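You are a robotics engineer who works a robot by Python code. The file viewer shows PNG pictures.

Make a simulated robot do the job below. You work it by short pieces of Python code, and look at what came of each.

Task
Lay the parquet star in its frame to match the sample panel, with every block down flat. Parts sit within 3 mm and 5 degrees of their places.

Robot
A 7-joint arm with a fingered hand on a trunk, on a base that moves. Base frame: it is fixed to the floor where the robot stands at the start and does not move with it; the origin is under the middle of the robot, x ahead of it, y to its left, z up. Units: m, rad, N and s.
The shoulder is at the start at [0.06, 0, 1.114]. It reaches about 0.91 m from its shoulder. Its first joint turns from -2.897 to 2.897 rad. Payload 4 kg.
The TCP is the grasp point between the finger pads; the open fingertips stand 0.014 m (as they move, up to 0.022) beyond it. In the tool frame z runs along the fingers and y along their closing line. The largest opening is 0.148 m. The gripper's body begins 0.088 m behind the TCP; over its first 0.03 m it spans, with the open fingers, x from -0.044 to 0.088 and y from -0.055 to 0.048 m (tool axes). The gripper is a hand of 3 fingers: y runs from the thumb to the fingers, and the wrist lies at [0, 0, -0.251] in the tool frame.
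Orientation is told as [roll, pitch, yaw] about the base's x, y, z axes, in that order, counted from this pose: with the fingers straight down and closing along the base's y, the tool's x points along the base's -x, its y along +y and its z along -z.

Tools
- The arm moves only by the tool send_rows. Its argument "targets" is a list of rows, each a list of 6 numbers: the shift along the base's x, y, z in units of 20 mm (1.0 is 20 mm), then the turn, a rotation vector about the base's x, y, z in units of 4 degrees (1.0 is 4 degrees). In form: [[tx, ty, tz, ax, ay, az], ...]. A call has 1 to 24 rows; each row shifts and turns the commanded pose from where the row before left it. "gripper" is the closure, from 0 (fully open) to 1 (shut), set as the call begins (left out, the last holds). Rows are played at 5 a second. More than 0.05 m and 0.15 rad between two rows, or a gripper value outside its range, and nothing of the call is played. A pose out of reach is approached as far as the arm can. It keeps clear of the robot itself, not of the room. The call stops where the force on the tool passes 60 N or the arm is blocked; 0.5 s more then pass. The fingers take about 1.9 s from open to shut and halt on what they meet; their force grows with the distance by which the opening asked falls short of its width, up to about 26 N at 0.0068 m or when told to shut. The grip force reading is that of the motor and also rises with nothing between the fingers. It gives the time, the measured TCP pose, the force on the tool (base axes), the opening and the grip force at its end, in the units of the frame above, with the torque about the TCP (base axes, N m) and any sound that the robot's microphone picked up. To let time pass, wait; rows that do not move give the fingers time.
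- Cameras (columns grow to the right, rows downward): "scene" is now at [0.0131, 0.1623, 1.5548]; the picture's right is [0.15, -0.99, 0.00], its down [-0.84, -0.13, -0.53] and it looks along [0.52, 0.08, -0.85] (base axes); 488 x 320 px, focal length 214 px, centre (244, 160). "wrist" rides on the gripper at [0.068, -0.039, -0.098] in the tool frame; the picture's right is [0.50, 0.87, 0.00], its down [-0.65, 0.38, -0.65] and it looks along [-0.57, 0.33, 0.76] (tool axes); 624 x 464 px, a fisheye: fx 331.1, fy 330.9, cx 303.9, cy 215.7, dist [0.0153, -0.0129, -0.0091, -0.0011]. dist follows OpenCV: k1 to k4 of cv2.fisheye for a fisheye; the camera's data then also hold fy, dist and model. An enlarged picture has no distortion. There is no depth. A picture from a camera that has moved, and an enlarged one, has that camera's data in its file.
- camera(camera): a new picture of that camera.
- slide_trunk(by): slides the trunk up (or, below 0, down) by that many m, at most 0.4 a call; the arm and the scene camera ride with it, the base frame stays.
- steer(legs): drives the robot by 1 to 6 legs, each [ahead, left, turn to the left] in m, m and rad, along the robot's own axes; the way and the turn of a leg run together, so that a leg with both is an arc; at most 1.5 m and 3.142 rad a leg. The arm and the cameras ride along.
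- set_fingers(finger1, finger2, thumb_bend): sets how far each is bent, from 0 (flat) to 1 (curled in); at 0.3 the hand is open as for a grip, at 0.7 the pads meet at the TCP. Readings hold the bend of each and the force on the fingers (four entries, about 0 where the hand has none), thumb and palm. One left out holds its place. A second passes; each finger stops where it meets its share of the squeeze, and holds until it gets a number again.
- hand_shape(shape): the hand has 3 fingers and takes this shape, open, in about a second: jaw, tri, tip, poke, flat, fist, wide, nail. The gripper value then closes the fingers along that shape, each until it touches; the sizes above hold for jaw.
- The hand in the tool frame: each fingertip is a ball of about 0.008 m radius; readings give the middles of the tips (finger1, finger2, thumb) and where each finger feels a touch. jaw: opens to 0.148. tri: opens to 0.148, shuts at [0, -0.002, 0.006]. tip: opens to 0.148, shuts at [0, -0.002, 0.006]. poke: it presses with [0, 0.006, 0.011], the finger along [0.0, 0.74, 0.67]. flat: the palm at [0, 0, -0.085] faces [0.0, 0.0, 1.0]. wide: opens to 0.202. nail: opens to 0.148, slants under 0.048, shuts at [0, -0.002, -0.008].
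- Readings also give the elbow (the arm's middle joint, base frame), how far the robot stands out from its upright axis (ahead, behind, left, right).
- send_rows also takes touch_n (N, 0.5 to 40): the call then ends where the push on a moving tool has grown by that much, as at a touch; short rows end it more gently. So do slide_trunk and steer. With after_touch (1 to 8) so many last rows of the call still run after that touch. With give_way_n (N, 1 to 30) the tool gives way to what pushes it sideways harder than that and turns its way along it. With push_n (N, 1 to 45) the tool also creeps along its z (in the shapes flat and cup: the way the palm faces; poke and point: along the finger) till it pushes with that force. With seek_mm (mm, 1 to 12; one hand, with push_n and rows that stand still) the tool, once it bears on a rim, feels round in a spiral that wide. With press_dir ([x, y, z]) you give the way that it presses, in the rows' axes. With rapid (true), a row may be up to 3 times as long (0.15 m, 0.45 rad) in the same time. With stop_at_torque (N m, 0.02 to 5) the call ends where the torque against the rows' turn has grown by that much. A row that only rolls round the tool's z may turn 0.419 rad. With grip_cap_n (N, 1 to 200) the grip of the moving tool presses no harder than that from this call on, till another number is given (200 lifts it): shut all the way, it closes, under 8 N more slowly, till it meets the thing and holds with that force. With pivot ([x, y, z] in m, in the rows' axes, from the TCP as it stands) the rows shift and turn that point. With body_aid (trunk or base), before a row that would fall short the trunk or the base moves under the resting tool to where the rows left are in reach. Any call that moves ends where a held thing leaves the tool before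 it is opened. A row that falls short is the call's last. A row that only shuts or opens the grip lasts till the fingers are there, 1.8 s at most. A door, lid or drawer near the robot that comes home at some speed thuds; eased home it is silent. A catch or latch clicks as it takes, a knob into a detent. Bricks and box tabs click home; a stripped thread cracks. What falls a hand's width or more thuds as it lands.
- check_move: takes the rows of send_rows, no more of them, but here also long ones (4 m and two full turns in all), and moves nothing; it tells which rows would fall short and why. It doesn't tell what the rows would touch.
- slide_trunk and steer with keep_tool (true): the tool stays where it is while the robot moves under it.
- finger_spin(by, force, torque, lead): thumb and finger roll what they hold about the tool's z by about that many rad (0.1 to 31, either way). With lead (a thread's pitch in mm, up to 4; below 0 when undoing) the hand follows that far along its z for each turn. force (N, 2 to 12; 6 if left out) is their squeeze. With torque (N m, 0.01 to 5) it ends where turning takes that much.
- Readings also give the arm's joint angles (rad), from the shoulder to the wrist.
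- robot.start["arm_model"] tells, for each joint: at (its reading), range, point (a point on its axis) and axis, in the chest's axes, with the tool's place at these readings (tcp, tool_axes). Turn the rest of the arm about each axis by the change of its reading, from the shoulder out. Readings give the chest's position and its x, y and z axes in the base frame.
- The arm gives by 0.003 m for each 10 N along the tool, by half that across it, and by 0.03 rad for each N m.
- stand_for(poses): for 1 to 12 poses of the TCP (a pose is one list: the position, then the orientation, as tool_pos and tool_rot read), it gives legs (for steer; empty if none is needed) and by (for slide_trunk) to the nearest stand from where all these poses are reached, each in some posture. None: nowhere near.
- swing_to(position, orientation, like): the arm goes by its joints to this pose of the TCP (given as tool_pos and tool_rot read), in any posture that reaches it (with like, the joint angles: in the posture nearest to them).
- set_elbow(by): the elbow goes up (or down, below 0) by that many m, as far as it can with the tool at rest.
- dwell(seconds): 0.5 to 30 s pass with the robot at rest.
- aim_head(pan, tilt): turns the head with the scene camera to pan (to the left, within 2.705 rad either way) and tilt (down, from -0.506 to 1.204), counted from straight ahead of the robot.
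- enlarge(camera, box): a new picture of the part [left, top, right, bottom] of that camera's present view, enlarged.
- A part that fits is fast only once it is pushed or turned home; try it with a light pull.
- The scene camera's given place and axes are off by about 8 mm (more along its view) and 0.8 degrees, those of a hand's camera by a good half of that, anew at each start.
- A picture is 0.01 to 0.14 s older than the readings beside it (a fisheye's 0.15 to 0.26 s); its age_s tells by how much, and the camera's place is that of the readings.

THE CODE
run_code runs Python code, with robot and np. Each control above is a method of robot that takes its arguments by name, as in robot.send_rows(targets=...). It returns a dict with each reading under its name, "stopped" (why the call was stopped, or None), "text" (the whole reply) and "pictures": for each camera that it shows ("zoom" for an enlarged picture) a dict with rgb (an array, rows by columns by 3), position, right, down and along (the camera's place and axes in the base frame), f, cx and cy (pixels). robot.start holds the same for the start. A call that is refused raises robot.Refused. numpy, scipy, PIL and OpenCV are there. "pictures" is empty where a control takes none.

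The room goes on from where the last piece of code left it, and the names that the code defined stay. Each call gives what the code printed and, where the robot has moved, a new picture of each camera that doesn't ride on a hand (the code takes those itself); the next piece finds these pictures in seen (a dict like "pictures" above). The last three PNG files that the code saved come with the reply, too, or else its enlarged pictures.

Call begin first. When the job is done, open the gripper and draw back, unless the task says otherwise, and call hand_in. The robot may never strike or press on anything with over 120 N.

Request:
begin()

```text
The code runs in /workdir/runs/start0.
clock: 0.0
tool_pos: [0.3384, -0.1052, 1.1872]
tool_rot: [0.0, -0.001, -0.001]
force: [-0.3, -0.2, 0.1]
moment: [0.01, -0.02, 0.0]
gripper_width: 0.148
grip_force: 0.0
shape: jaw
bend: [0.3, 0.3, 0.3]
finger forces: [0.0, 0.1, 0.1, 0.1, 0.1, 0.0]
fingertips: [[0.0712, 0.041, 0.0057], [-0.0711, 0.0416, 0.0066], [-0.0002, -0.0826, 0.0059]]
joint angles: [0.108, -0.197, -0.208, 1.915, -0.04, 1.419, -1.878]
elbow: [0.0295, -0.0032, 1.4526]
trunk travel left (down, up): [-0.549, 0.041]
robot x, y, heading: [0.0002, 0.0042, 0.001]
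stands out: [0.421, 0.285, 0.338, 0.261]
chest position: [0.0001, -0.0, 1.1138]
chest axes: [[1.0, 0.0, 0.0], [0.0, 1.0, 0.0], [0.0, 0.0, 1.0]]
head pan, tilt: [0.154, 1.018]
at 0 s; pictures: scene
```

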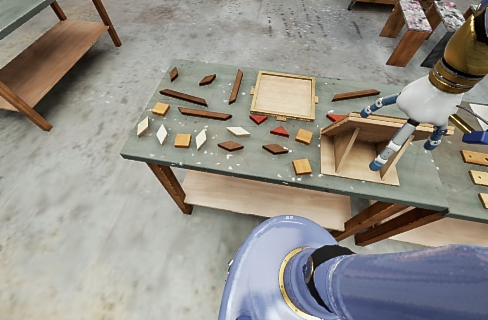

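```python
import json
from PIL import Image
print({k:v for k,v in robot.start.items() if k not in('pictures','text')})
p=robot.start['pictures']['scene']
print({k:v for k,v in p.items() if k!='rgb'})
def save(pic,name,scale=1):
    im=Image.fromarray(np.asarray(pic['rgb']).astype(np.uint8))
    if scale!=1: im=im.resize((int(im.width*scale),int(im.height*scale)),Image.LANCZOS)
    im.save(name)
r=robot.enlarge(camera='scene',box=[120,50,340,195])
z1=r['pictures']['zoom']; save(z1,'z1.png'); print(z1['rgb'].shape,{k:v for k,v in z1.items() if k!='rgb'})
r=robot.enlarge(camera='scene',box=[290,60,488,210])
z2=r['pictures']['zoom']; save(z2,'z2.png')
r=robot.camera(camera='wrist')
w=r['pictures']['wrist']; save(w,'w.png');print({k:v for k,v in w.items() if k!='rgb'})
```

```text
{'stopped': None, 'clock': 0.0, 'tool_pos': [0.3384, -0.1052, 1.1872], 'tool_rot': [0.0, -0.001, -0.001], 'force': [-0.3, -0.2, 0.1], 'moment': [0.01, -0.02, 0.0], 'gripper_width': 0.148, 'grip_force': 0.0, 'shape': 'jaw', 'bend': [0.3, 0.3, 0.3], 'finger forces': [0.0, 0.1, 0.1, 0.1, 0.1, 0.0], 'fingertips': [[0.0712, 0.041, 0.0057], [-0.0711, 0.0416, 0.0066], [-0.0002, -0.0826, 0.0059]], 'joint angles': [0.108, -0.197, -0.208, 1.915, -0.04, 1.419, -1.878], 'elbow': [0.0295, -0.0032, 1.4526], 'trunk travel left (down, up)': [-0.549, 0.041], 'robot x, y, heading': [0.0002, 0.0042, 0.001], 'stands out': [0.421, 0.285, 0.338, 0.261], 'chest position': [0.0001, -0.0, 1.1138], 'chest axes': [[1.0, 0.0, 0.0], [0.0, 1.0, 0.0], [0.0, 0.0, 1.0]], 'head pan, tilt': [0.154, 1.018], 'arm_model': {'at': [0.10856, -0.19687, -0.20769, 1.91515, -0.04084, 1.41895, -1.87745], 'range': [[-2.86234, 2.86234], [-1.46608, 2.05949], [-2.56563, 2.56563], [0.03491, 2.56563], [-2.86234, 2.86234], [-2.00713, 2.00713], [-3.00197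, 3.00197]], 'point': [[0.06, 0.0, -0.1617], [0.06, -0.0001, 0.0002], [0.0404, 0.0021, 0.0992], [0.0286, -0.0042, 0.3373], [0.1309, -0.0381, 0.3577], [0.3382, -0.1037, 0.3245], [0.3382, -0.1037, 0.2545]], 'axis': [[0.0, 0.0, -1.0], [0.1084, 0.9941, 0.0], [-0.1945, 0.0212, 0.9807], [0.3071, 0.9508, 0.0404], [0.9425, -0.2981, -0.1509], [0.3015, 0.9535, 0.0], [0.0004, -0.0001, -1.0]], 'slides': [False, False, False, False, False, False, False], 'tcp': [0.3383, -0.1037, 0.0739], 'tool_axes': [[-1.0, -0.0005, -0.0004], [-0.0005, 1.0, -0.0001], [0.0004, -0.0001, -1.0]]}}
{'position': array([0.0131, 0.1623, 1.5548]), 'right': array([ 0.1533, -0.9882,  0.    ]), 'down': array([-0.8409, -0.1305, -0.5253]), 'along': array([ 0.5191,  0.0805, -0.8509]), 'f': 213.6, 'cx': 244.0, 'cy': 160.0, 'age_s': 0.037}
(320, 488, 3) {'position': array([0.0131, 0.1623, 1.5548]), 'right': array([ 0.1533, -0.9882,  0.    ]), 'down': array([-0.8409, -0.1305, -0.5253]), 'along': array([ 0.5191,  0.0805, -0.8509]), 'f': 471.3, 'cx': 274.9, 'cy': 242.8, 'age_s': 0.037}
{'position': array([ 0.2699, -0.1425,  1.2849]), 'right': array([-0.5008,  0.8656,  0.0009]), 'down': array([0.6556, 0.3787, 0.6532]), 'along': array([ 0.5651,  0.3277, -0.7572]), 'f': 331.1, 'cx': 303.9, 'cy': 215.7, 'fy': 330.9, 'dist': array([ 0.0153, -0.0129, -0.0091, -0.0011]), 'model': 'fisheye', 'age_s': 0.229}
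at 0 s; pictures: z1.png, z2.png, w.png
```

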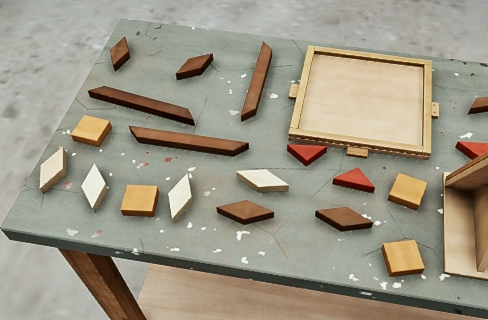

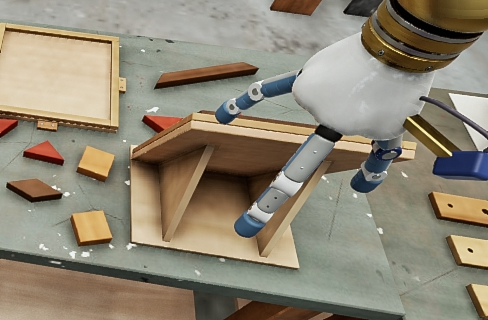

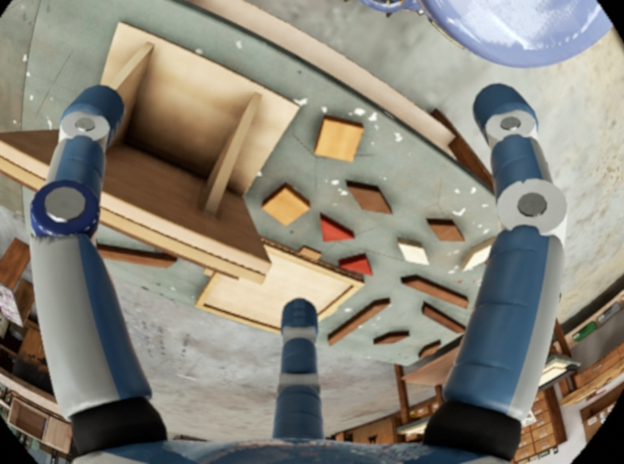

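```python
import cv2
from scipy.spatial.transform import Rotation as Rot
def ray(pic,u,v):
    if pic.get('model')=='fisheye':
        K=np.array([[pic['f'],0,pic['cx']],[0,pic['fy'],pic['cy']],[0,0,1.]])
        xd=(u-pic['cx'])/pic['f']; yd=(v-pic['cy'])/pic['fy']
        td=np.hypot(xd,yd); k=pic['dist']; t=td
        for i in range(20):
            f=t*(1+k[0]*t**2+k[1]*t**4+k[2]*t**6+k[3]*t**8)-td
            df=1+3*k[0]*t**2+5*k[1]*t**4+7*k[2]*t**6+9*k[3]*t**8
            t-=f/df
        s=np.sin(t)/max(td,1e-9)
        d=xd*s*pic['right']+yd*s*pic['down']+np.cos(t)*pic['along']
    else:
        d=(u-pic['cx'])/pic['f']*pic['right']+(v-pic['cy'])/pic['f']*pic['down']+pic['along']
    return d/np.linalg.norm(d)
def hit(pic,u,v,z):
    d=ray(pic,u,v); o=np.array(pic['position']); return o+d*(z-o[2])/d[2]
def tri(obs):
    A=np.zeros((3,3));b=np.zeros(3)
    for pic,u,v in obs:
        d=ray(pic,u,v);M=np.eye(3)-np.outer(d,d);A+=M;b+=M@pic['position']
    X=np.linalg.solve(A,b)
    return X,[np.linalg.norm(np.cross(X-pic['position'],ray(pic,u,v))) for pic,u,v in obs]
print(tri([(z1,403,256),(w,340,138)]))
print(tri([(z1,407,189),(w,286,205)]))
print(tri([(z1,346,216),(w,369,197)]))
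print(tri([(z1,246,210),(w,445,230)]))
ims=[]
for pan,tilt in [(-0.9,0.6),(0,0.5),(0.9,0.6),(1.9,0.7)]:
    r=robot.aim_head(pan=pan,tilt=tilt); ims.append(r['pictures']['scene']['rgb'])
Image.fromarray(np.vstack([np.hstack(ims[:2]),np.hstack(ims[2:])])).save('room.png')
r=robot.aim_head(pan=0.154,tilt=1.018)
```

```text
(array([0.43286184, 0.01007945, 0.87167629]), [np.float64(0.0037927902513094102), np.float64(0.0037927902513092034)])
(array([0.58279192, 0.00383579, 0.86443867]), [np.float64(0.0036379560829602627), np.float64(0.0036379560829602263)])
(array([0.49912981, 0.11038288, 0.86980277]), [np.float64(0.005197391444838991), np.float64(0.005197391444838958)])
(array([0.48863762, 0.28812236, 0.8643854 ]), [np.float64(0.005182626117831828), np.float64(0.005182626117831936)])
Traceback (most recent call last):
  File "code2", line 32, in <module>
    r=robot.aim_head(pan=pan,tilt=tilt); ims.append(r['pictures']['scene']['rgb'])
                                                    ~~~~~~~~~~~~~^^^^^^^^^
KeyError: 'scene'
at 2 s; pictures: scene
```

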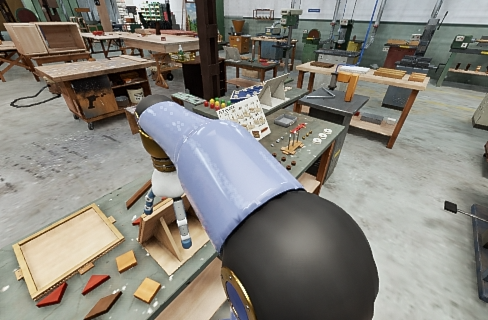

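```python
ims=[]
for pan,tilt in [(-0.4,0.6),(0.3,0.5),(1.1,0.6),(2.2,0.7)]:
    r=robot.aim_head(pan=pan,tilt=tilt); ims.append(robot.camera(camera='scene')['pictures']['scene']['rgb'])
Image.fromarray(np.vstack([np.hstack(ims[:2]),np.hstack(ims[2:])])).save('room.png')
r=robot.aim_head(pan=0.154,tilt=1.018)
print(r['text'])
s0=robot.start['pictures']['scene']
for n,(u,v) in dict(tl=(170,60),bl=(121,154),br=(448,210),tr=(452,92),frTL=(258,70),frTR=(316,78),frBR=(314,120),frBL=(249,112),stBL=(321,174),stBR=(399,185)).items():
    print(n,hit(s0,u,v,0.855).round(3))
```

```text
clock: 10.1
tool_pos: [0.3384, -0.1052, 1.1871]
tool_rot: [0.0, -0.001, -0.001]
force: [0.9, 0.1, 0.3]
moment: [0.0, 0.01, 0.01]
gripper_width: 0.148
grip_force: 0.0
shape: jaw
bend: [0.3, 0.3, 0.3]
finger forces: [0.0, 0.0, 0.0, 0.1, 0.0, 0.1]
fingertips: [[0.0712, 0.041, 0.0057], [-0.0711, 0.0416, 0.0066], [-0.0002, -0.0826, 0.0059]]
joint angles: [0.108, -0.197, -0.208, 1.915, -0.04, 1.419, -1.878]
elbow: [0.0295, -0.0032, 1.4526]
trunk travel left (down, up): [-0.549, 0.041]
robot x, y, heading: [0.0002, 0.0042, 0.001]
stands out: [0.421, 0.285, 0.338, 0.261]
chest position: [0.0001, -0.0001, 1.1138]
chest axes: [[1.0, 0.0, 0.0], [0.0, 1.0, 0.0], [0.0, 0.0, 1.0]]
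head pan, tilt: [0.154, 1.018]
tl [1.008 0.722 0.855]
bl [0.393 0.709 0.855]
br [ 0.35  -0.48   0.855]
tr [ 0.971 -0.698  0.855]
frTL [0.995 0.241 0.855]
frTR [ 0.976 -0.056  0.855]
frBR [ 0.689 -0.041  0.855]
frBL [0.693 0.245 0.855]
stBL [ 0.424 -0.062  0.855]
stBR [ 0.421 -0.338  0.855]
at 10 s; pictures: scene, room.png
```

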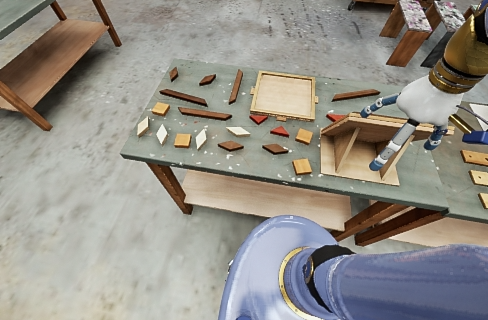

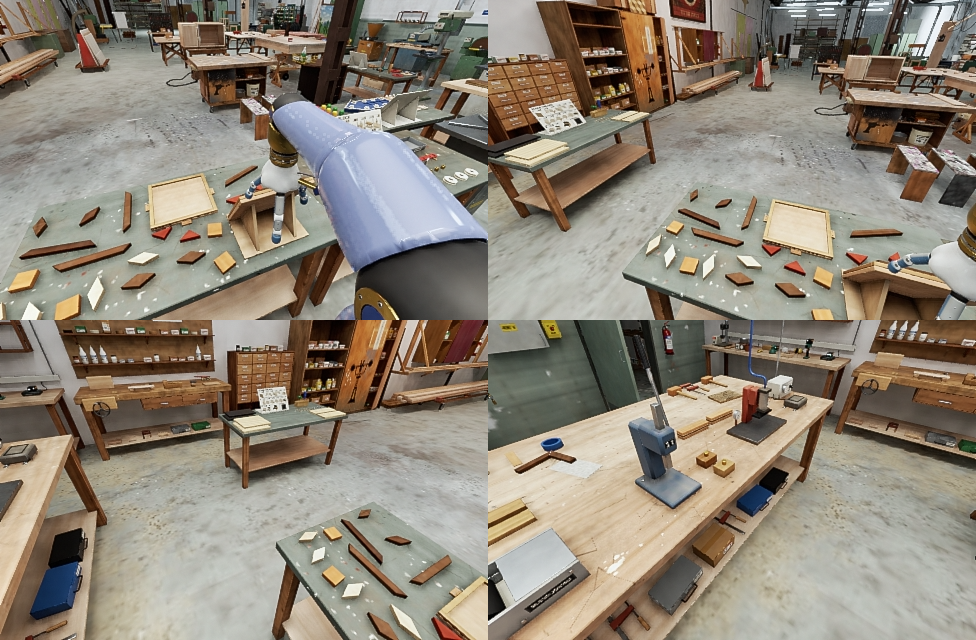

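```python
import time
for P in ([0.95,0.1,0.87],[0.75,0.1,0.87],[0.7,0.0,0.87],[0.45,0.6,0.87]):
    r=robot.stand_for(poses=[P+[0,0,0]]); print(P,r['text'])
r=robot.aim_head(pan=0.6,tilt=1.2); a=robot.camera(camera='scene')['pictures']['scene']
r=robot.aim_head(pan=2.4,tilt=1.2); b=robot.camera(camera='scene')['pictures']['scene']
Image.fromarray(np.hstack([a['rgb'],b['rgb']])).save('room.png')
r=robot.aim_head(pan=0.154,tilt=1.018)
print(dir(robot))
```

```text
[0.95, 0.1, 0.87] legs: None
by: None
[0.75, 0.1, 0.87] legs: [[0.075, 0.075, 0.0]]
by: 0.0
[0.7, 0.0, 0.87] legs: [[0.075, 0.0, 0.0]]
by: 0.0
[0.45, 0.6, 0.87] legs: [[0.075, 0.225, 0.0]]
by: 0.0
['Refused', '__class__', '__delattr__', '__dict__', '__dir__', '__doc__', '__eq__', '__firstlineno__', '__format__', '__ge__', '__getattr__', '__getattribute__', '__getstate__', '__gt__', '__hash__', '__init__', '__init_subclass__', '__le__', '__lt__', '__module__', '__ne__', '__new__', '__reduce__', '__reduce_ex__', '__repr__', '__setattr__', '__sizeof__', '__static_attributes__', '__str__', '__subclasshook__', '__weakref__', '_answer', '_n', 'start']
at 16 s; pictures: scene, room.png
```

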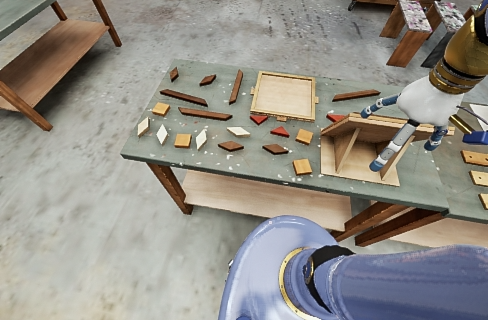

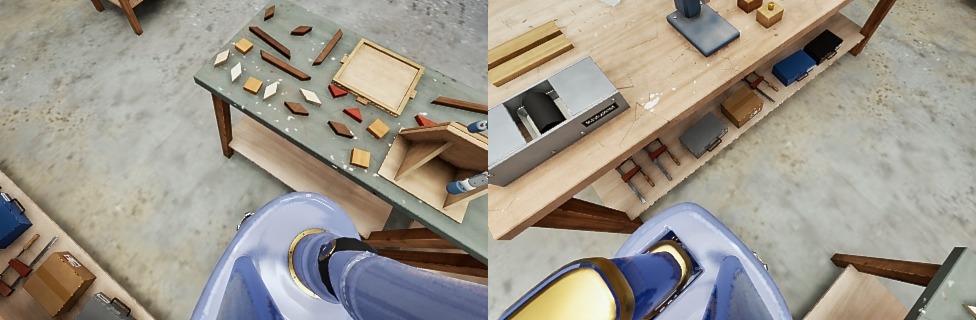

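```python
pics=[]
for pan,tilt in [(1.57,0.9),(2.6,0.8),(0.7,0.7),(0.0,0.7)]:
    r=robot.aim_head(pan=pan,tilt=tilt); pics.append(robot.camera(camera='scene')['pictures']['scene'])
ims=[p['rgb'] for p in pics]
Image.fromarray(np.vstack([np.hstack(ims[:2]),np.hstack(ims[2:])])).save('room.png')
def proj(pic,X):
    X=np.asarray(X,float); d=X-pic['position']
    x=d@pic['right'];y=d@pic['down'];z=d@pic['along']
    if pic.get('model')=='fisheye':
        r=np.hypot(x,y);t=np.arctan2(r,z);k=pic['dist']
        td=t*(1+k[0]*t**2+k[1]*t**4+k[2]*t**6+k[3]*t**8)
        s=td/np.maximum(r,1e-12)
        return np.stack([pic['cx']+pic['f']*x*s,pic['cy']+pic['fy']*y*s],-1),z
    return np.stack([pic['cx']+pic['f']*x/z,pic['cy']+pic['f']*y/z],-1),z
def ortho(pic,x0,x1,y0,y1,z,res):
    # image: up = +x, left = +y
    xs=np.arange(x1,x0,-res);ys=np.arange(y1,y0,-res)
    X,Y=np.meshgrid(xs,ys,indexing='ij');P=np.stack([X,Y,np.full_like(X,z)],-1)
    uv,zz=proj(pic,P);uv[zz<0.02]=-10
    return cv2.remap(np.ascontiguousarray(pic['rgb']).astype(np.uint8),uv[...,0].astype(np.float32),uv[...,1].astype(np.float32),cv2.INTER_CUBIC)
def grid(im,x0,x1,y0,y1,res,step,col=(255,255,0)):
    im=im.copy()
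    for x in np.arange(np.ceil(x0/step)*step,x1,step):
        v=int(round((x1-x)/res));cv2.line(im,(0,v),(im.shape[1],v),col,1);cv2.putText(im,'%.2f'%x,(2,v-2),0,0.35,(255,0,0),1)
    for y in np.arange(np.ceil(y0/step)*step,y1,step):
        u=int(round((y1-y)/res));cv2.line(im,(u,0),(u,im.shape[0]),col,1);cv2.putText(im,'%.2f'%y,(u+2,10),0,0.35,(255,0,0),1)
    return im
out=[]
for z in (0.0,0.86):
    acc=None
    for p in pics:
        o=ortho(p,-1.5,3,-1.5,3,z,0.008)
        acc=o if acc is None else np.where(acc.sum(-1,keepdims=True)==0,o,acc)
    out.append(grid(acc,-1.5,3,-1.5,3,0.008,0.5))
Image.fromarray(np.hstack(out)).save('map.png')
```

```text
at 23 s; pictures: scene, room.png, map.png
```

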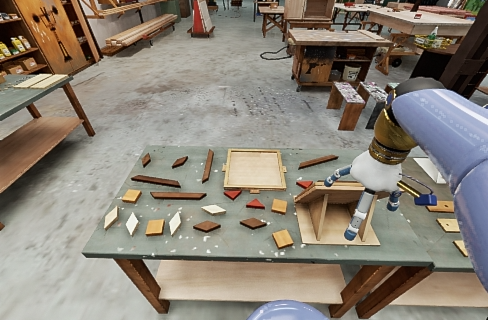

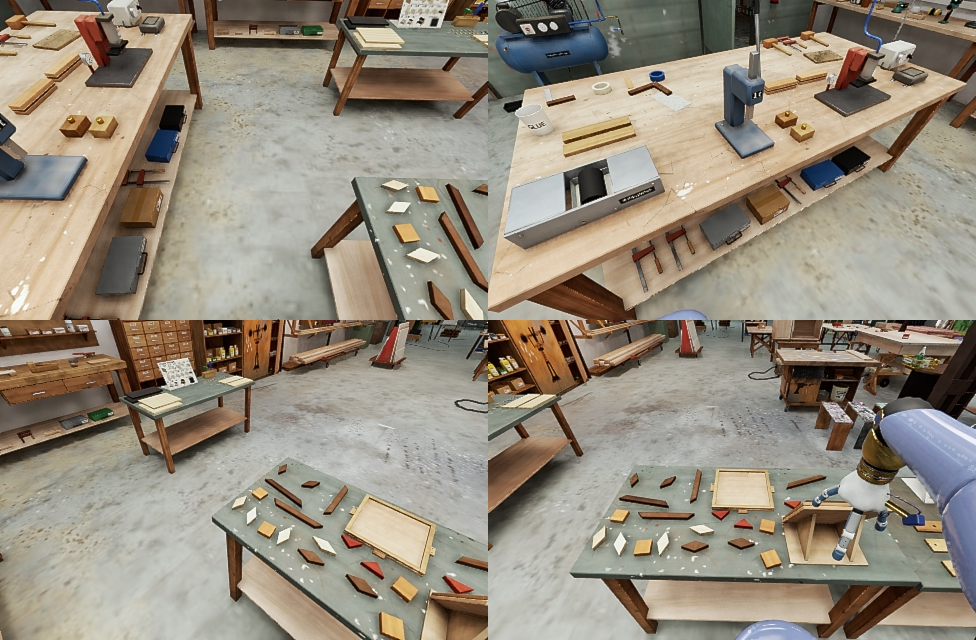

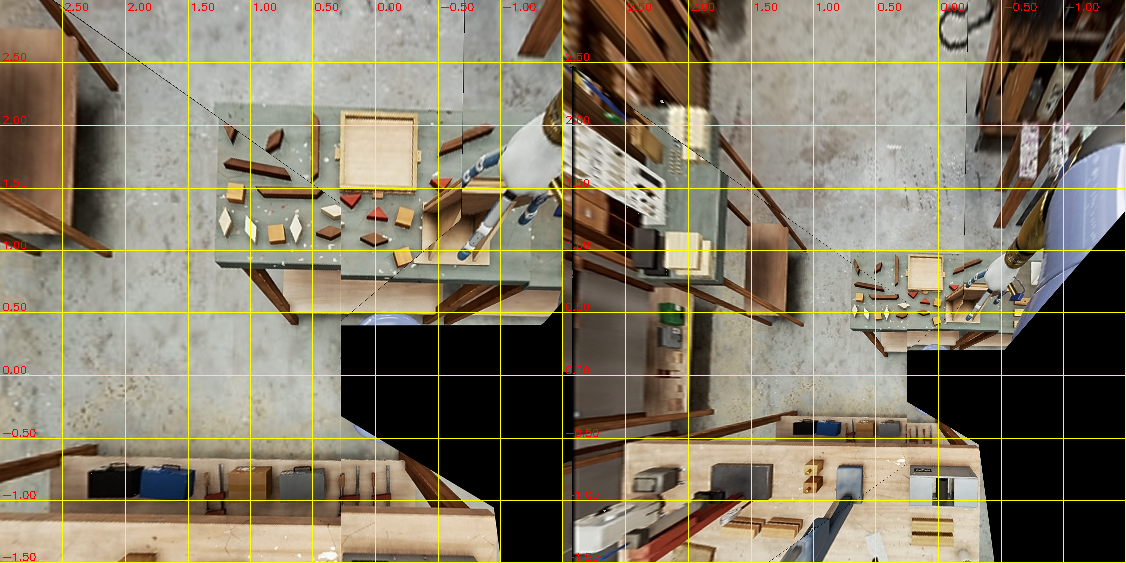

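```python
def brief(r,keys=('stopped','clock','tool_pos','tool_rot','force','gripper_width','grip_force','robot x, y, heading')):
    print({k:r.get(k) for k in keys})
r=robot.steer(legs=[[-0.06,0.0,0],[0,1.25,0]]); print(r['text'])
r=robot.aim_head(pan=-0.4,tilt=0.8)
```

```text
clock: 32.3
tool_pos: [0.2807, 1.1563, 1.1875]
tool_rot: [0.0, -0.001, -0.003]
force: [-0.4, 0.0, 0.1]
moment: [-0.02, 0.0, 0.03]
gripper_width: 0.148
grip_force: 0.0
shape: jaw
bend: [0.3, 0.3, 0.3]
finger forces: [0.1, 0.0, 0.1, 0.1, 0.0, 0.0]
fingertips: [[0.0712, 0.041, 0.0057], [-0.0711, 0.0416, 0.0066], [-0.0002, -0.0826, 0.0059]]
joint angles: [0.108, -0.197, -0.208, 1.915, -0.04, 1.419, -1.878]
elbow: [-0.028, 1.2571, 1.4521]
trunk travel left (down, up): [-0.549, 0.041]
robot x, y, heading: [-0.0588, 1.2614, -0.004]
stands out: [0.421, 0.323, 0.33, 0.324]
chest position: [-0.0569, 1.2601, 1.1136]
chest axes: [[1.0, -0.0047, 0.0], [0.0047, 1.0, -0.0003], [0.0, 0.0003, 1.0]]
head pan, tilt: [0.002, 0.702]
at 34 s; pictures: scene
```

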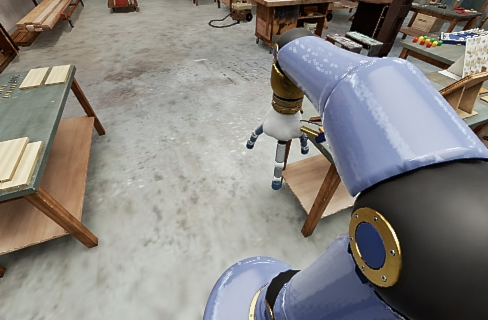

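```python
r=robot.steer(legs=[[0.85,0,0],[0.8,-0.05,0],[0,0,-1.57]]); brief(r)
r=robot.aim_head(pan=0.0,tilt=0.7); a=robot.camera(camera='scene')['pictures']['scene']; save(a,'a.png')
r=robot.aim_head(pan=0.6,tilt=0.7)
```

```text
{'stopped': None, 'clock': 48.7, 'tool_pos': [1.4754, 0.8756, 1.188], 'tool_rot': [0.001, 0.001, -1.553], 'force': [0.5, 0.4, -0.7], 'gripper_width': 0.148, 'grip_force': 0.1, 'robot x, y, heading': [1.576, 1.2144, -1.559]}
at 51 s; pictures: scene, a.png
```

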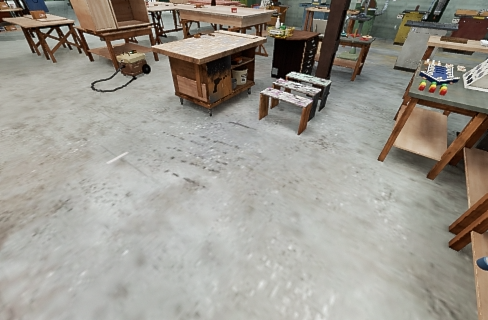

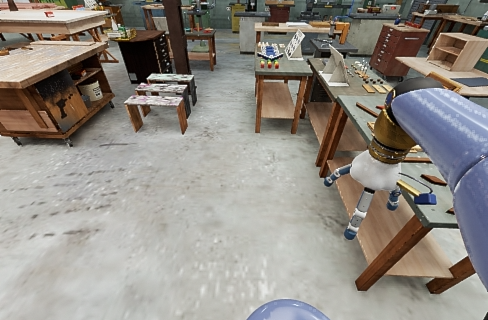

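```python
r=robot.steer(legs=[[1.15,-0.05,0],[0,0,-1.58]]); brief(r)
r=robot.aim_head(pan=0.0,tilt=0.8)
```

```text
{'stopped': None, 'clock': 63.2, 'tool_pos': [1.1969, 0.1741, 1.1881], 'tool_rot': [-0.001, -0.001, 3.131], 'force': [0.0, -0.8, -1.2], 'gripper_width': 0.148, 'grip_force': 0.1, 'robot x, y, heading': [1.5324, 0.0654, 3.132]}
at 65 s; pictures: scene
```

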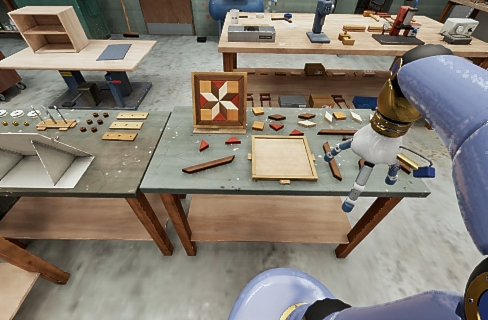

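```python
r=robot.enlarge(camera='scene',box=[178,65,262,135]); zs=r['pictures']['zoom']; save(zs,'zs.png',2)
r=robot.enlarge(camera='scene',box=[235,125,335,195]); zf=r['pictures']['zoom']; save(zf,'zf.png',2)
r=robot.enlarge(camera='scene',box=[170,90,370,200]); zg=r['pictures']['zoom']; save(zg,'zg.png',2)
print(zs['rgb'].shape)
```

```text
(320, 488, 3)
at 65 s; pictures: zs.png, zf.png, zg.png
```

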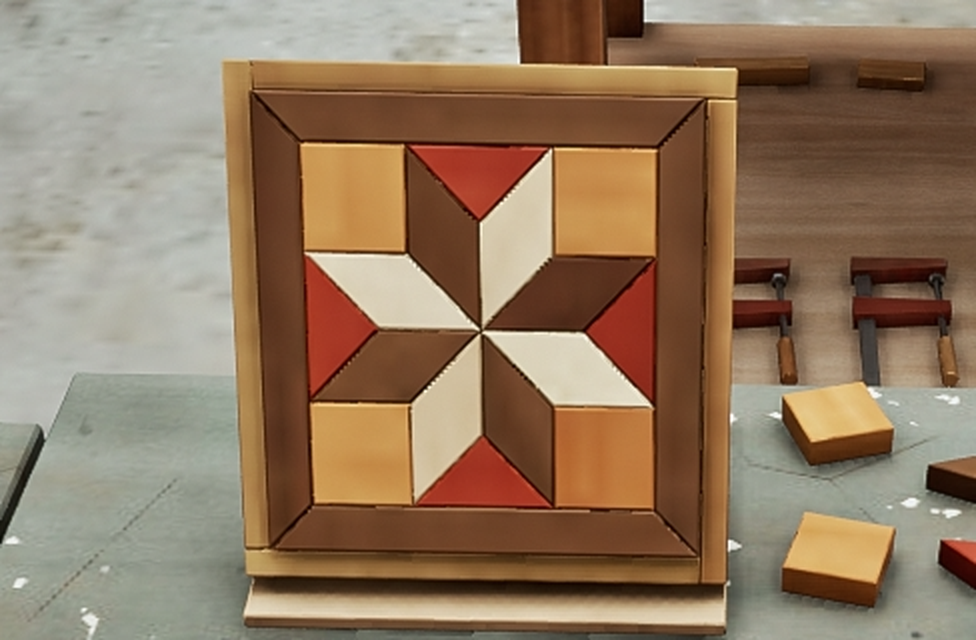

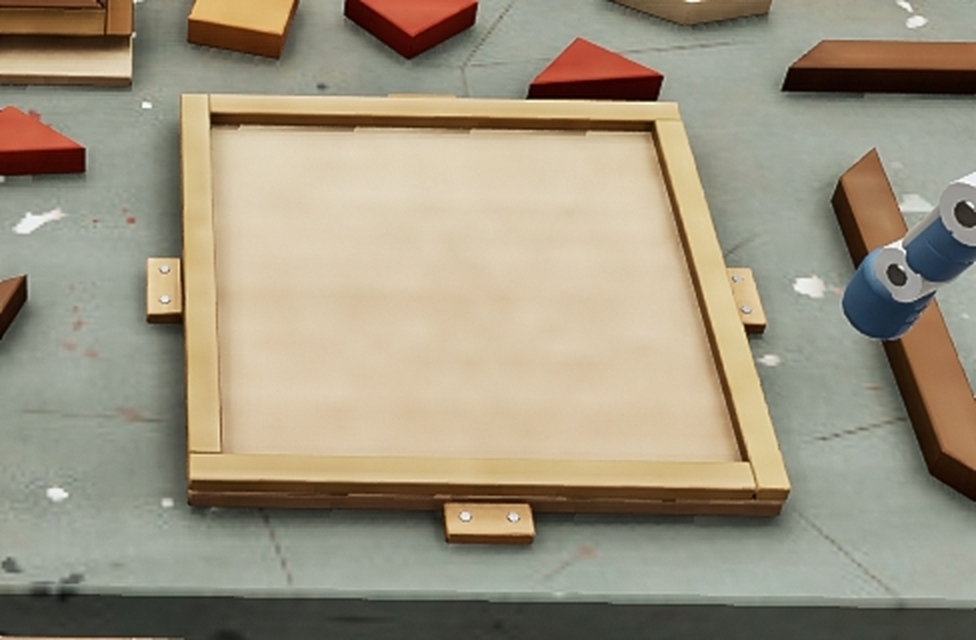

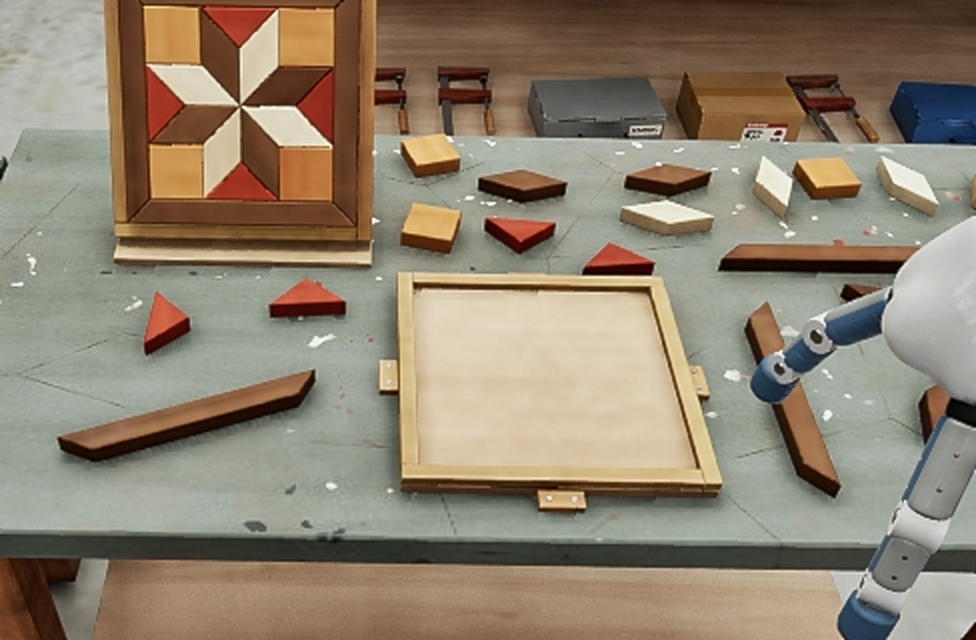

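```python
s1=seen['scene'] if 'scene' in seen else robot.camera(camera='scene')['pictures']['scene']
for n,(u,v,z) in dict(eL=(140,188,0.855),eR=(430,192,0.855),legL=(192,256,0),legR=(338,259,0),shL=(195,240,0.2),shR=(345,242,0.2)).items():
    print(n,hit(s1,u,v,z).round(3))
rec={}
for sh in ['jaw','tri','tip','nail']:
    r=robot.hand_shape(shape=sh)
    print(sh,r['gripper_width'],r['bend'],r['fingertips'])
    for g in [0.3,0.5,0.7,0.8,0.9,1.0]:
        r=robot.send_rows(targets=[[0]*6]*4,gripper=g)
        print('  ',g,r['gripper_width'],r['bend'],r['fingertips'],r['grip_force'])
```

```text
eL [ 0.964 -0.512  0.855]
eR [0.995 0.682 0.855]
legL [ 0.927 -0.451  0.   ]
legR [ 0.957  0.586 -0.   ]
shL [ 0.898 -0.401  0.2  ]
shR [0.92  0.581 0.2  ]
jaw 0.148 [0.3, 0.3, 0.3] [[0.0712, 0.041, 0.0057], [-0.0711, 0.0416, 0.0066], [-0.0002, -0.0826, 0.0059]]
   0.3 0.1015 [0.42, 0.42, 0.43] [[0.0511, 0.0288, 0.006], [-0.0509, 0.0292, 0.0065], [0.0002, -0.0601, 0.0058]] 0.0
   0.5 0.0744 [0.5, 0.5, 0.5] [[0.039, 0.0219, 0.0047], [-0.0393, 0.022, 0.0052], [-0.0003, -0.0454, 0.006]] 0.0
   0.7 0.0439 [0.58, 0.58, 0.58] [[0.0262, 0.0146, 0.0066], [-0.0263, 0.0149, 0.006], [0.0001, -0.0301, 0.0058]] 0.0
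   0.8 0.0301 [0.62, 0.62, 0.62] [[0.0188, 0.0105, 0.0064], [-0.0189, 0.0104, 0.0051], [0.0002, -0.0237, 0.0057]] 0.1
   0.9 0.0137 [0.67, 0.67, 0.66] [[0.0119, 0.0071, 0.0057], [-0.0115, 0.0073, 0.0062], [-0.0002, -0.0137, 0.0054]] 0.0
   1.0 0.0 [0.71, 0.71, 0.71] [[0.0052, 0.0026, 0.0058], [-0.0046, 0.0031, 0.0067], [-0.0003, -0.0069, 0.0049]] 26.5
tri 0.1384 [0.32, 0.32, 0.33] [[0.0671, 0.0385, 0.0069], [-0.067, 0.0393, 0.0074], [0.0001, -0.0791, 0.0073]]
   0.3 0.1026 [0.42, 0.42, 0.43] [[0.0521, 0.0302, 0.0065], [-0.0521, 0.0301, 0.0055], [0.0, -0.0597, 0.0062]] 0.0
   0.5 0.074 [0.5, 0.5, 0.5] [[0.0391, 0.0221, 0.0055], [-0.0385, 0.0221, 0.0062], [-0.0002, -0.0445, 0.0056]] 0.0
   0.7 0.0453 [0.58, 0.58, 0.58] [[0.0257, 0.0145, 0.0064], [-0.0261, 0.015, 0.0065], [0.0004, -0.0301, 0.0057]] 0.1
   0.8 0.0289 [0.62, 0.62, 0.63] [[0.0197, 0.0109, 0.0055], [-0.0206, 0.011, 0.0058], [-0.0001, -0.0224, 0.0055]] 0.1
   0.9 0.0152 [0.66, 0.66, 0.66] [[0.0132, 0.0072, 0.0066], [-0.0136, 0.0063, 0.0061], [-0.0006, -0.0149, 0.0068]] 0.1
   1.0 0.0 [0.71, 0.71, 0.7] [[0.0044, 0.0051, 0.0055], [-0.0053, 0.0038, 0.0056], [0.0002, -0.0046, 0.0061]] 25.6
tip 0.1417 [0.33, 0.33, 0.32] [[0.0662, 0.0379, 0.0081], [-0.0662, 0.0377, 0.008], [0.0006, -0.0779, 0.0084]]
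   0.3 0.1025 [0.42, 0.42, 0.43] [[0.0518, 0.0296, 0.0062], [-0.0516, 0.03, 0.006], [-0.0005, -0.0589, 0.0058]] 0.1
   0.5 0.0735 [0.5, 0.5, 0.5] [[0.0395, 0.0224, 0.0058], [-0.0391, 0.022, 0.0058], [-0.0005, -0.0446, 0.0064]] 0.0
   0.7 0.0437 [0.58, 0.58, 0.58] [[0.0262, 0.0147, 0.0059], [-0.0259, 0.015, 0.0059], [-0.0003, -0.0303, 0.0057]] 0.0
   0.8 0.0287 [0.62, 0.62, 0.62] [[0.0192, 0.0117, 0.006], [-0.019, 0.0109, 0.0055], [-0.0001, -0.0221, 0.0066]] 0.0
   0.9 0.0146 [0.66, 0.66, 0.66] [[0.0126, 0.0087, 0.0064], [-0.0133, 0.0081, 0.006], [-0.0009, -0.0152, 0.0061]] 0.0
   1.0 0.0001 [0.71, 0.71, 0.7] [[0.0056, 0.0034, 0.0057], [-0.0043, 0.0041, 0.0065], [0.0005, -0.0048, 0.006]] 25.8
nail 0.1388 [0.32, 0.34, 0.33] [[0.0674, 0.0388, 0.0084], [-0.0639, 0.0369, 0.0091], [0.0003, -0.0777, 0.0076]]
   0.3 0.1022 [0.42, 0.42, 0.42] [[0.0514, 0.0301, 0.0061], [-0.0522, 0.03, 0.0055], [0.0009, -0.0596, 0.0061]] 0.1
   0.5 0.0732 [0.5, 0.5, 0.5] [[0.0387, 0.0221, 0.006], [-0.0378, 0.0218, 0.0063], [0.001, -0.0445, 0.0065]] 0.0
   0.7 0.0469 [0.62, 0.62, 0.5] [[0.0264, 0.0143, -0.0079], [-0.0263, 0.015, -0.0074], [0.0008, -0.0301, -0.0076]] 0.1
   0.8 0.0291 [0.67, 0.67, 0.55] [[0.019, 0.0115, -0.0081], [-0.0188, 0.0115, -0.0078], [-0.0002, -0.022, -0.0074]] 0.0
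   0.9 0.015 [0.71, 0.71, 0.59] [[0.0131, 0.0068, -0.0074], [-0.0136, 0.007, -0.0082], [0.0001, -0.0165, -0.0085]] 0.0
   1.0 0.0 [0.75, 0.75, 0.65] [[0.0062, 0.0043, -0.0078], [-0.0062, 0.0029, -0.0075], [-0.0005, -0.0063, -0.0098]] 25.8
at 108 s; pictures: scene
```

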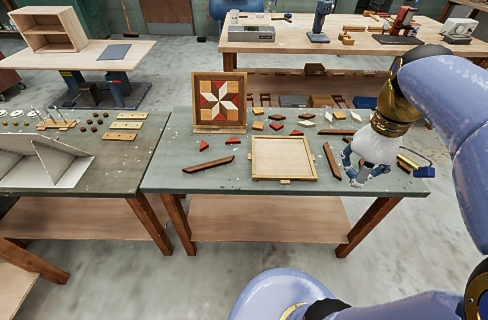

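```python
R0=np.diag([-1.,1,-1])
ST={}
def upd(r):
    if 'tool_pos' in r and r['tool_pos'] is not None: ST.update({k:v for k,v in r.items() if k not in('pictures',)})
    return r
def Rof(rpy): return Rot.from_euler('xyz',rpy).as_matrix()@R0
def Ryaw(y): return Rof([0,0,y])
def cur(): return np.array(ST['tool_pos']),Rof(ST['tool_rot'])
def wrap(a): return (a+np.pi)%(2*np.pi)-np.pi
def mkrows(dp,rv,step=0.025,astep=0.12,nmin=1):
    dp=np.asarray(dp,float);rv=np.asarray(rv,float)
    n=int(max(nmin,np.ceil(np.linalg.norm(dp)/step),np.ceil(np.linalg.norm(rv)/astep)))
    row=list(dp/n/0.02)+list(rv/n/np.radians(4))
    return [[float(x) for x in row]]*n
def play(rows,**kw):
    r=None
    for i in range(0,len(rows),24):
        r=upd(robot.send_rows(targets=rows[i:i+24],**kw))
        if r['stopped']: print('STOP',r['stopped']); break
    return r
def rel(dp,rv=(0,0,0),step=0.025,astep=0.12,**kw):
    return play(mkrows(dp,rv,step,astep),**kw)
def shot(cam='wrist'):
    r=robot.camera(camera=cam); p=r['pictures'][cam]; p['tp'],p['tR']=cur(); return p
def zoom(box,cam='wrist'):
    r=robot.enlarge(camera=cam,box=[int(round(b)) for b in box]); p=r['pictures']['zoom']; p['tp'],p['tR']=cur(); return p
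upd(robot.hand_shape(shape='jaw'))
r=upd(robot.steer(legs=[[0.24,-0.03,0.009]])); print(r['text'])
r=upd(robot.aim_head(pan=0.1,tilt=1.0))
r=robot.camera(camera='wrist'); print(r['text']); print(r.keys())
w=shot(); save(w,'w.png',1.5)
```

```text
clock: 111.0
tool_pos: [0.9567, 0.2029, 1.188]
tool_rot: [0.001, 0.001, 3.138]
force: [0.0, -1.0, 0.7]
moment: [0.02, -0.02, 0.02]
gripper_width: 0.1483
grip_force: 0.0
shape: jaw
bend: [0.3, 0.3, 0.3]
finger forces: [0.0, 0.0, 0.1, 0.0, 0.0, 0.0]
fingertips: [[0.0717, 0.0411, 0.0064], [-0.0713, 0.0411, 0.0057], [0.0002, -0.0819, 0.006]]
joint angles: [0.108, -0.195, -0.208, 1.915, -0.04, 1.419, -1.878]
elbow: [1.2657, 0.1028, 1.4481]
trunk travel left (down, up): [-0.549, 0.041]
robot x, y, heading: [1.2923, 0.0992, 3.141]
stands out: [0.422, 0.351, 0.329, 0.327]
chest position: [1.2945, 0.0991, 1.1132]
chest axes: [[-1.0, 0.0039, -0.001], [-0.0039, -1.0, -0.0002], [-0.001, -0.0002, 1.0]]
head pan, tilt: [0.002, 0.798]
taken
dict_keys(['stopped', 'text', 'taken', 'pictures'])
at 112 s; pictures: scene, w.png
```

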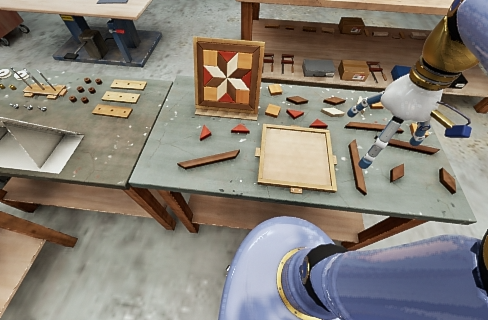

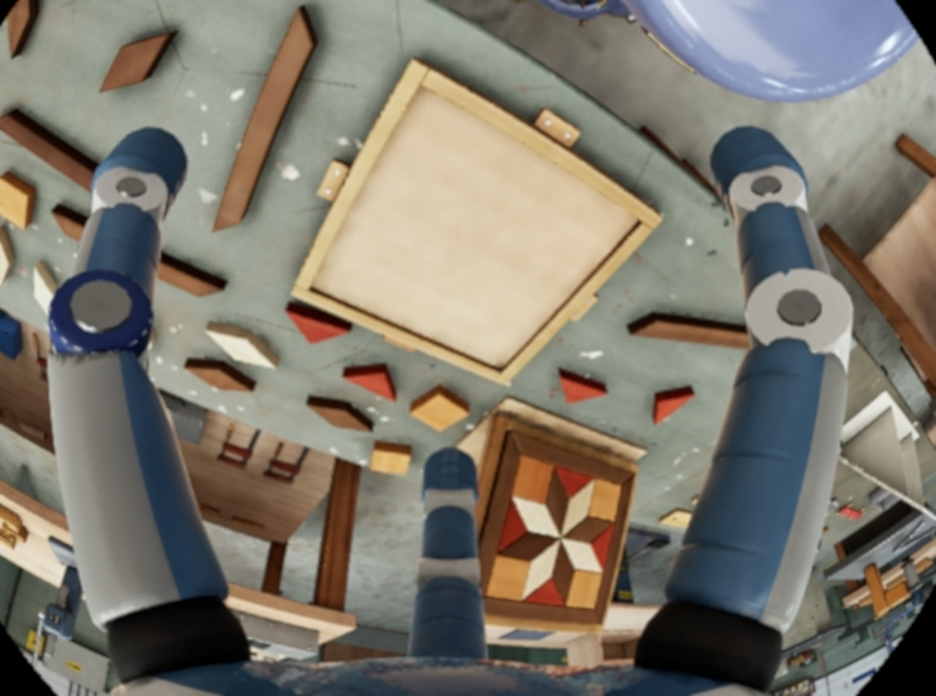

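```python
def goto(p,R=None,step=0.025,astep=0.12,**kw):
    p0,Rc=cur()
    rv=np.zeros(3) if R is None else Rot.from_matrix(R@Rc.T).as_rotvec()
    return rel(np.asarray(p,float)-p0,rv,step,astep,**kw)
r=goto([0.86,0.10,1.02],Ryaw(np.pi)); brief(r); print(r['joint angles'],r['chest position'])
w=shot(); save(w,'w.png',1.5)
z=zoom([200,20,420,184]); save(z,'z.png',1.5); print({k:v for k,v in z.items() if k!='rgb'},z['rgb'].shape)
print({k:v for k,v in w.items() if k!='rgb'})
```

```text
{'stopped': None, 'clock': 114.8, 'tool_pos': [0.8602, 0.0991, 1.0194], 'tool_rot': [0.001, -0.001, 3.138], 'force': [0.0, 0.6, 0.1], 'gripper_width': 0.1483, 'grip_force': 0.1, 'robot x, y, heading': [1.2928, 0.0992, 3.141]}
[-0.042, 0.185, -0.042, 2.042, 0.01, 0.915, -1.576] [1.2964, 0.0986, 1.1139]
{'position': array([0.9274, 0.1385, 1.1169]), 'right': array([ 4.967e-01, -8.680e-01,  6.000e-04]), 'down': array([-0.6564, -0.3752,  0.6546]), 'along': array([-0.5679, -0.3256, -0.7559]), 'f': 794.0, 'cx': 292.8, 'cy': 629.2, 'age_s': 0.219, 'tp': array([0.8602, 0.0991, 1.0194]), 'tR': array([[ 9.99993046e-01, -3.59164407e-03, -1.00358553e-03],
       [-3.59264406e-03, -9.99993050e-01, -9.96400736e-04],
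       [-9.99999833e-04,  9.99999333e-04, -9.99999000e-01]])} (624, 624, 3)
{'position': array([0.9274, 0.1385, 1.1169]), 'right': array([ 4.967e-01, -8.680e-01,  6.000e-04]), 'down': array([-0.6564, -0.3752,  0.6546]), 'along': array([-0.5679, -0.3256, -0.7559]), 'f': 331.1, 'cx': 303.9, 'cy': 215.7, 'fy': 330.9, 'dist': array([ 0.0153, -0.0129, -0.0091, -0.0011]), 'model': 'fisheye', 'age_s': 0.219, 'tp': array([0.8602, 0.0991, 1.0194]), 'tR': array([[ 9.99993046e-01, -3.59164407e-03, -1.00358553e-03],
       [-3.59264406e-03, -9.99993050e-01, -9.96400736e-04],
       [-9.99999833e-04,  9.99999333e-04, -9.99999000e-01]])}
at 115 s; pictures: scene, w.png, z.png
```

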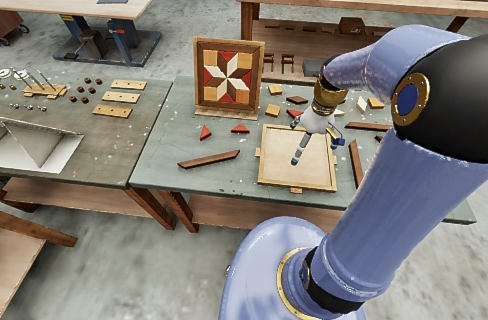

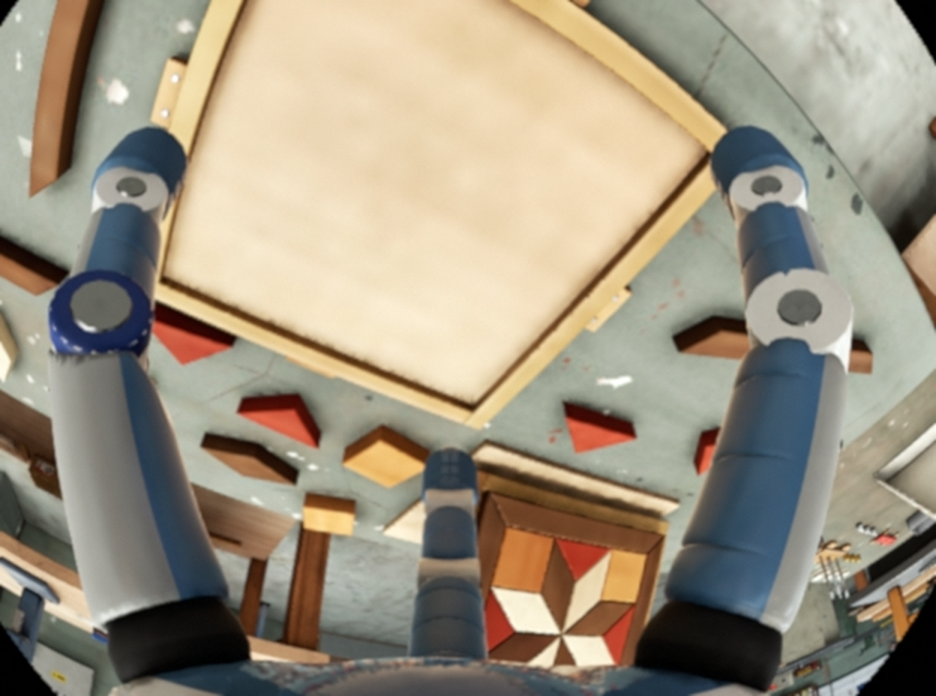

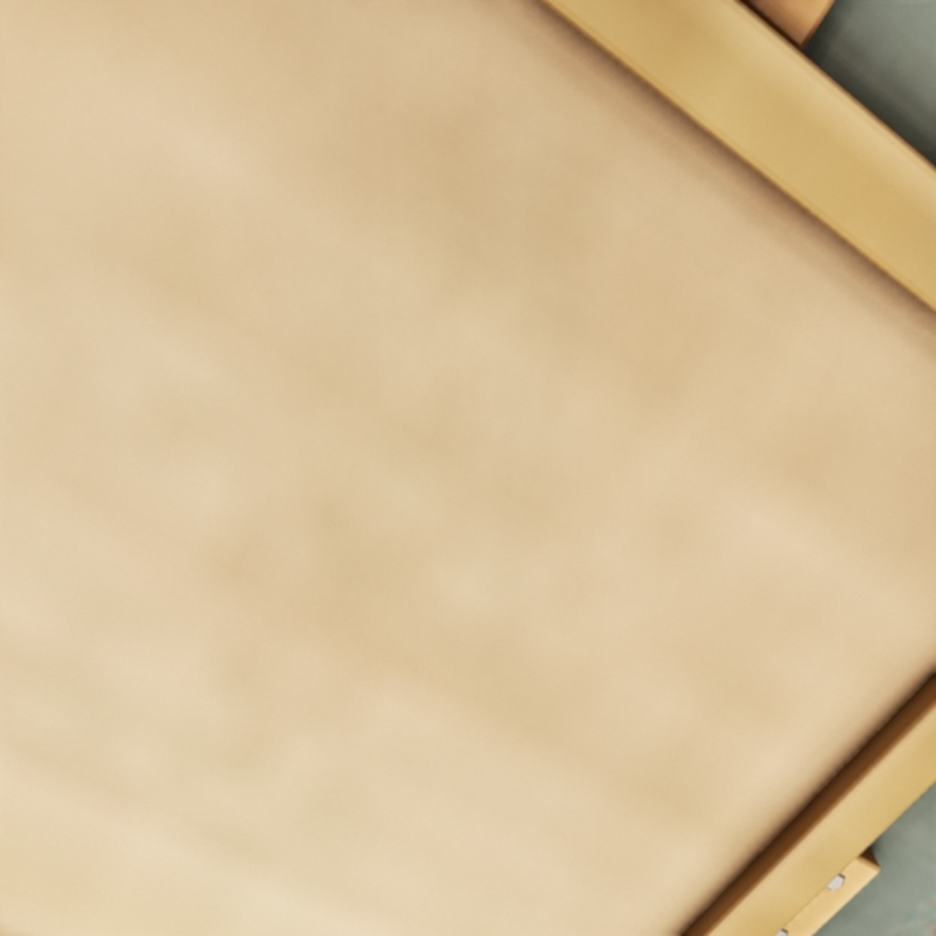

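```python
ZT=0.857
CAMP=np.array([0.068,-0.039,-0.098])
def look_pose(P,h,yaw,k=0.6):
    # TCP h above the table, point P seen at slope k from the camera
    R=Ryaw(yaw); d=R@np.array([-0.866,0.5,0]); cam_h=h+0.098
    c=np.array([P[0],P[1],0])-d*k*cam_h
    t=c-(R@CAMP)*[1,1,0]; t[2]=ZT+h
    return t,R
def yawrel():  # continuous yaw relative to the robot from joint angles
    return wrap(ST['tool_rot'][2]-ST['robot x, y, heading'][2]+1.9)-1.9
def goyaw(p,yr,step=0.03,astep=0.14,**kw):
    # yr: yaw relative to the robot heading, in (-5.0,1.2); turns the long way if needed
    p0,Rc=cur(); y0=yawrel(); hd=ST['robot x, y, heading'][2]
    dy=yr-y0
    err=Rot.from_matrix(Ryaw(hd+y0)@Rc.T).as_rotvec()
    rows=mkrows(np.asarray(p,float)-p0,[0,0,dy],step,astep)
    if np.linalg.norm(err)>0.002:
        if np.linalg.norm(err)>0.03 or abs(dy)>0.2:
            rows=mkrows([0,0,0],err)+rows
        else:
            rows=mkrows(np.asarray(p,float)-p0,np.array([0,0,dy])+err,step,astep)
    return play(rows,**kw)
def tiles():
    out=[shot()]
    for b in ([140,10,310,180],[300,10,470,180],[140,160,310,330],[300,160,470,330]):
        out.append(zoom(b))
    return out
CAL=[]
t0=time.time()
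for yr,h,P in [(0.8,0.12,(0.78,0.33)),(0.0,0.09,(0.78,0.33)),(-0.8,0.13,(0.78,0.33)),(-1.6,0.09,(0.78,0.33)),(-2.4,0.13,(0.82,0.33)),(-3.2,0.09,(0.84,0.33)),(-4.0,0.12,(0.84,0.30)),(-4.6,0.08,(0.82,0.28))]:
    t,R=look_pose(P,h,ST['robot x, y, heading'][2]+yr)
    r=goyaw(t,yr); print(yr,t.round(4),r['tool_pos'],r['tool_rot'],r['joint angles'],r['chest position'][2])
    robot.dwell(seconds=0.5)
    CAL.append(tiles())
print(time.time()-t0)
Image.fromarray(np.vstack([np.hstack([cv2.resize(c[0]['rgb'],(390,290)) for c in CAL[i:i+4]]) for i in (0,4)])).save('a.png')
c=CAL[1]
Image.fromarray(np.vstack([np.hstack([c[1]['rgb'],c[2]['rgb']]),np.hstack([c[3]['rgb'],c[4]['rgb']])])).save('b.png')
```

```text
0.8 [0.7926 0.3809 0.977 ] [0.7915, 0.3825, 0.9779] [0.001, 0.001, -2.342] [0.565, 0.642, 0.002, 1.463, -0.002, 1.038, -2.939] 1.1139
0.0 [0.8097 0.3474 0.947 ] [0.8085, 0.346, 0.9451] [0.0, 0.001, 3.14] [0.405, 0.602, -0.159, 1.656, 0.113, 0.894, -2.18] 1.1139
-0.8 [0.8362 0.3142 0.987 ] [0.8374, 0.3151, 0.9877] [0.003, -0.002, 2.343] [0.223, 0.449, -0.339, 1.791, 0.182, 0.932, -1.415] 1.1139
-1.6 [0.7965 0.2998 0.947 ] [0.7956, 0.2997, 0.9465] [-0.006, 0.001, 1.544] [0.063, 0.63, -0.492, 1.688, 0.353, 0.922, -0.67] 1.1143
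-2.4 [0.8026 0.2742 0.987 ] [0.8027, 0.273, 0.9882] [0.002, 0.006, 0.735] [-0.162, 0.571, -0.731, 1.733, 0.445, 1.007, 0.098] 1.1148
-3.2 [0.8093 0.3144 0.947 ] [0.8093, 0.3172, 0.9463] [-0.004, -0.009, -0.057] [-0.126, 0.733, -0.84, 1.71, 0.632, 1.002, 0.677] 1.1148
-4.0 [0.7904 0.317  0.977 ] [0.7907, 0.3161, 0.9771] [0.001, 0.005, -0.856] [-0.234, 0.808, -1.037, 1.625, 0.749, 1.15, 1.435] 1.115
-4.6 [0.803  0.3027 0.937 ] [0.8032, 0.3038, 0.9377] [-0.001, 0.005, -1.461] [-0.312, 0.908, -1.121, 1.73, 0.906, 1.117, 1.925] 1.1146
66.89731335639954
at 134 s; pictures: scene, a.png, b.png
```

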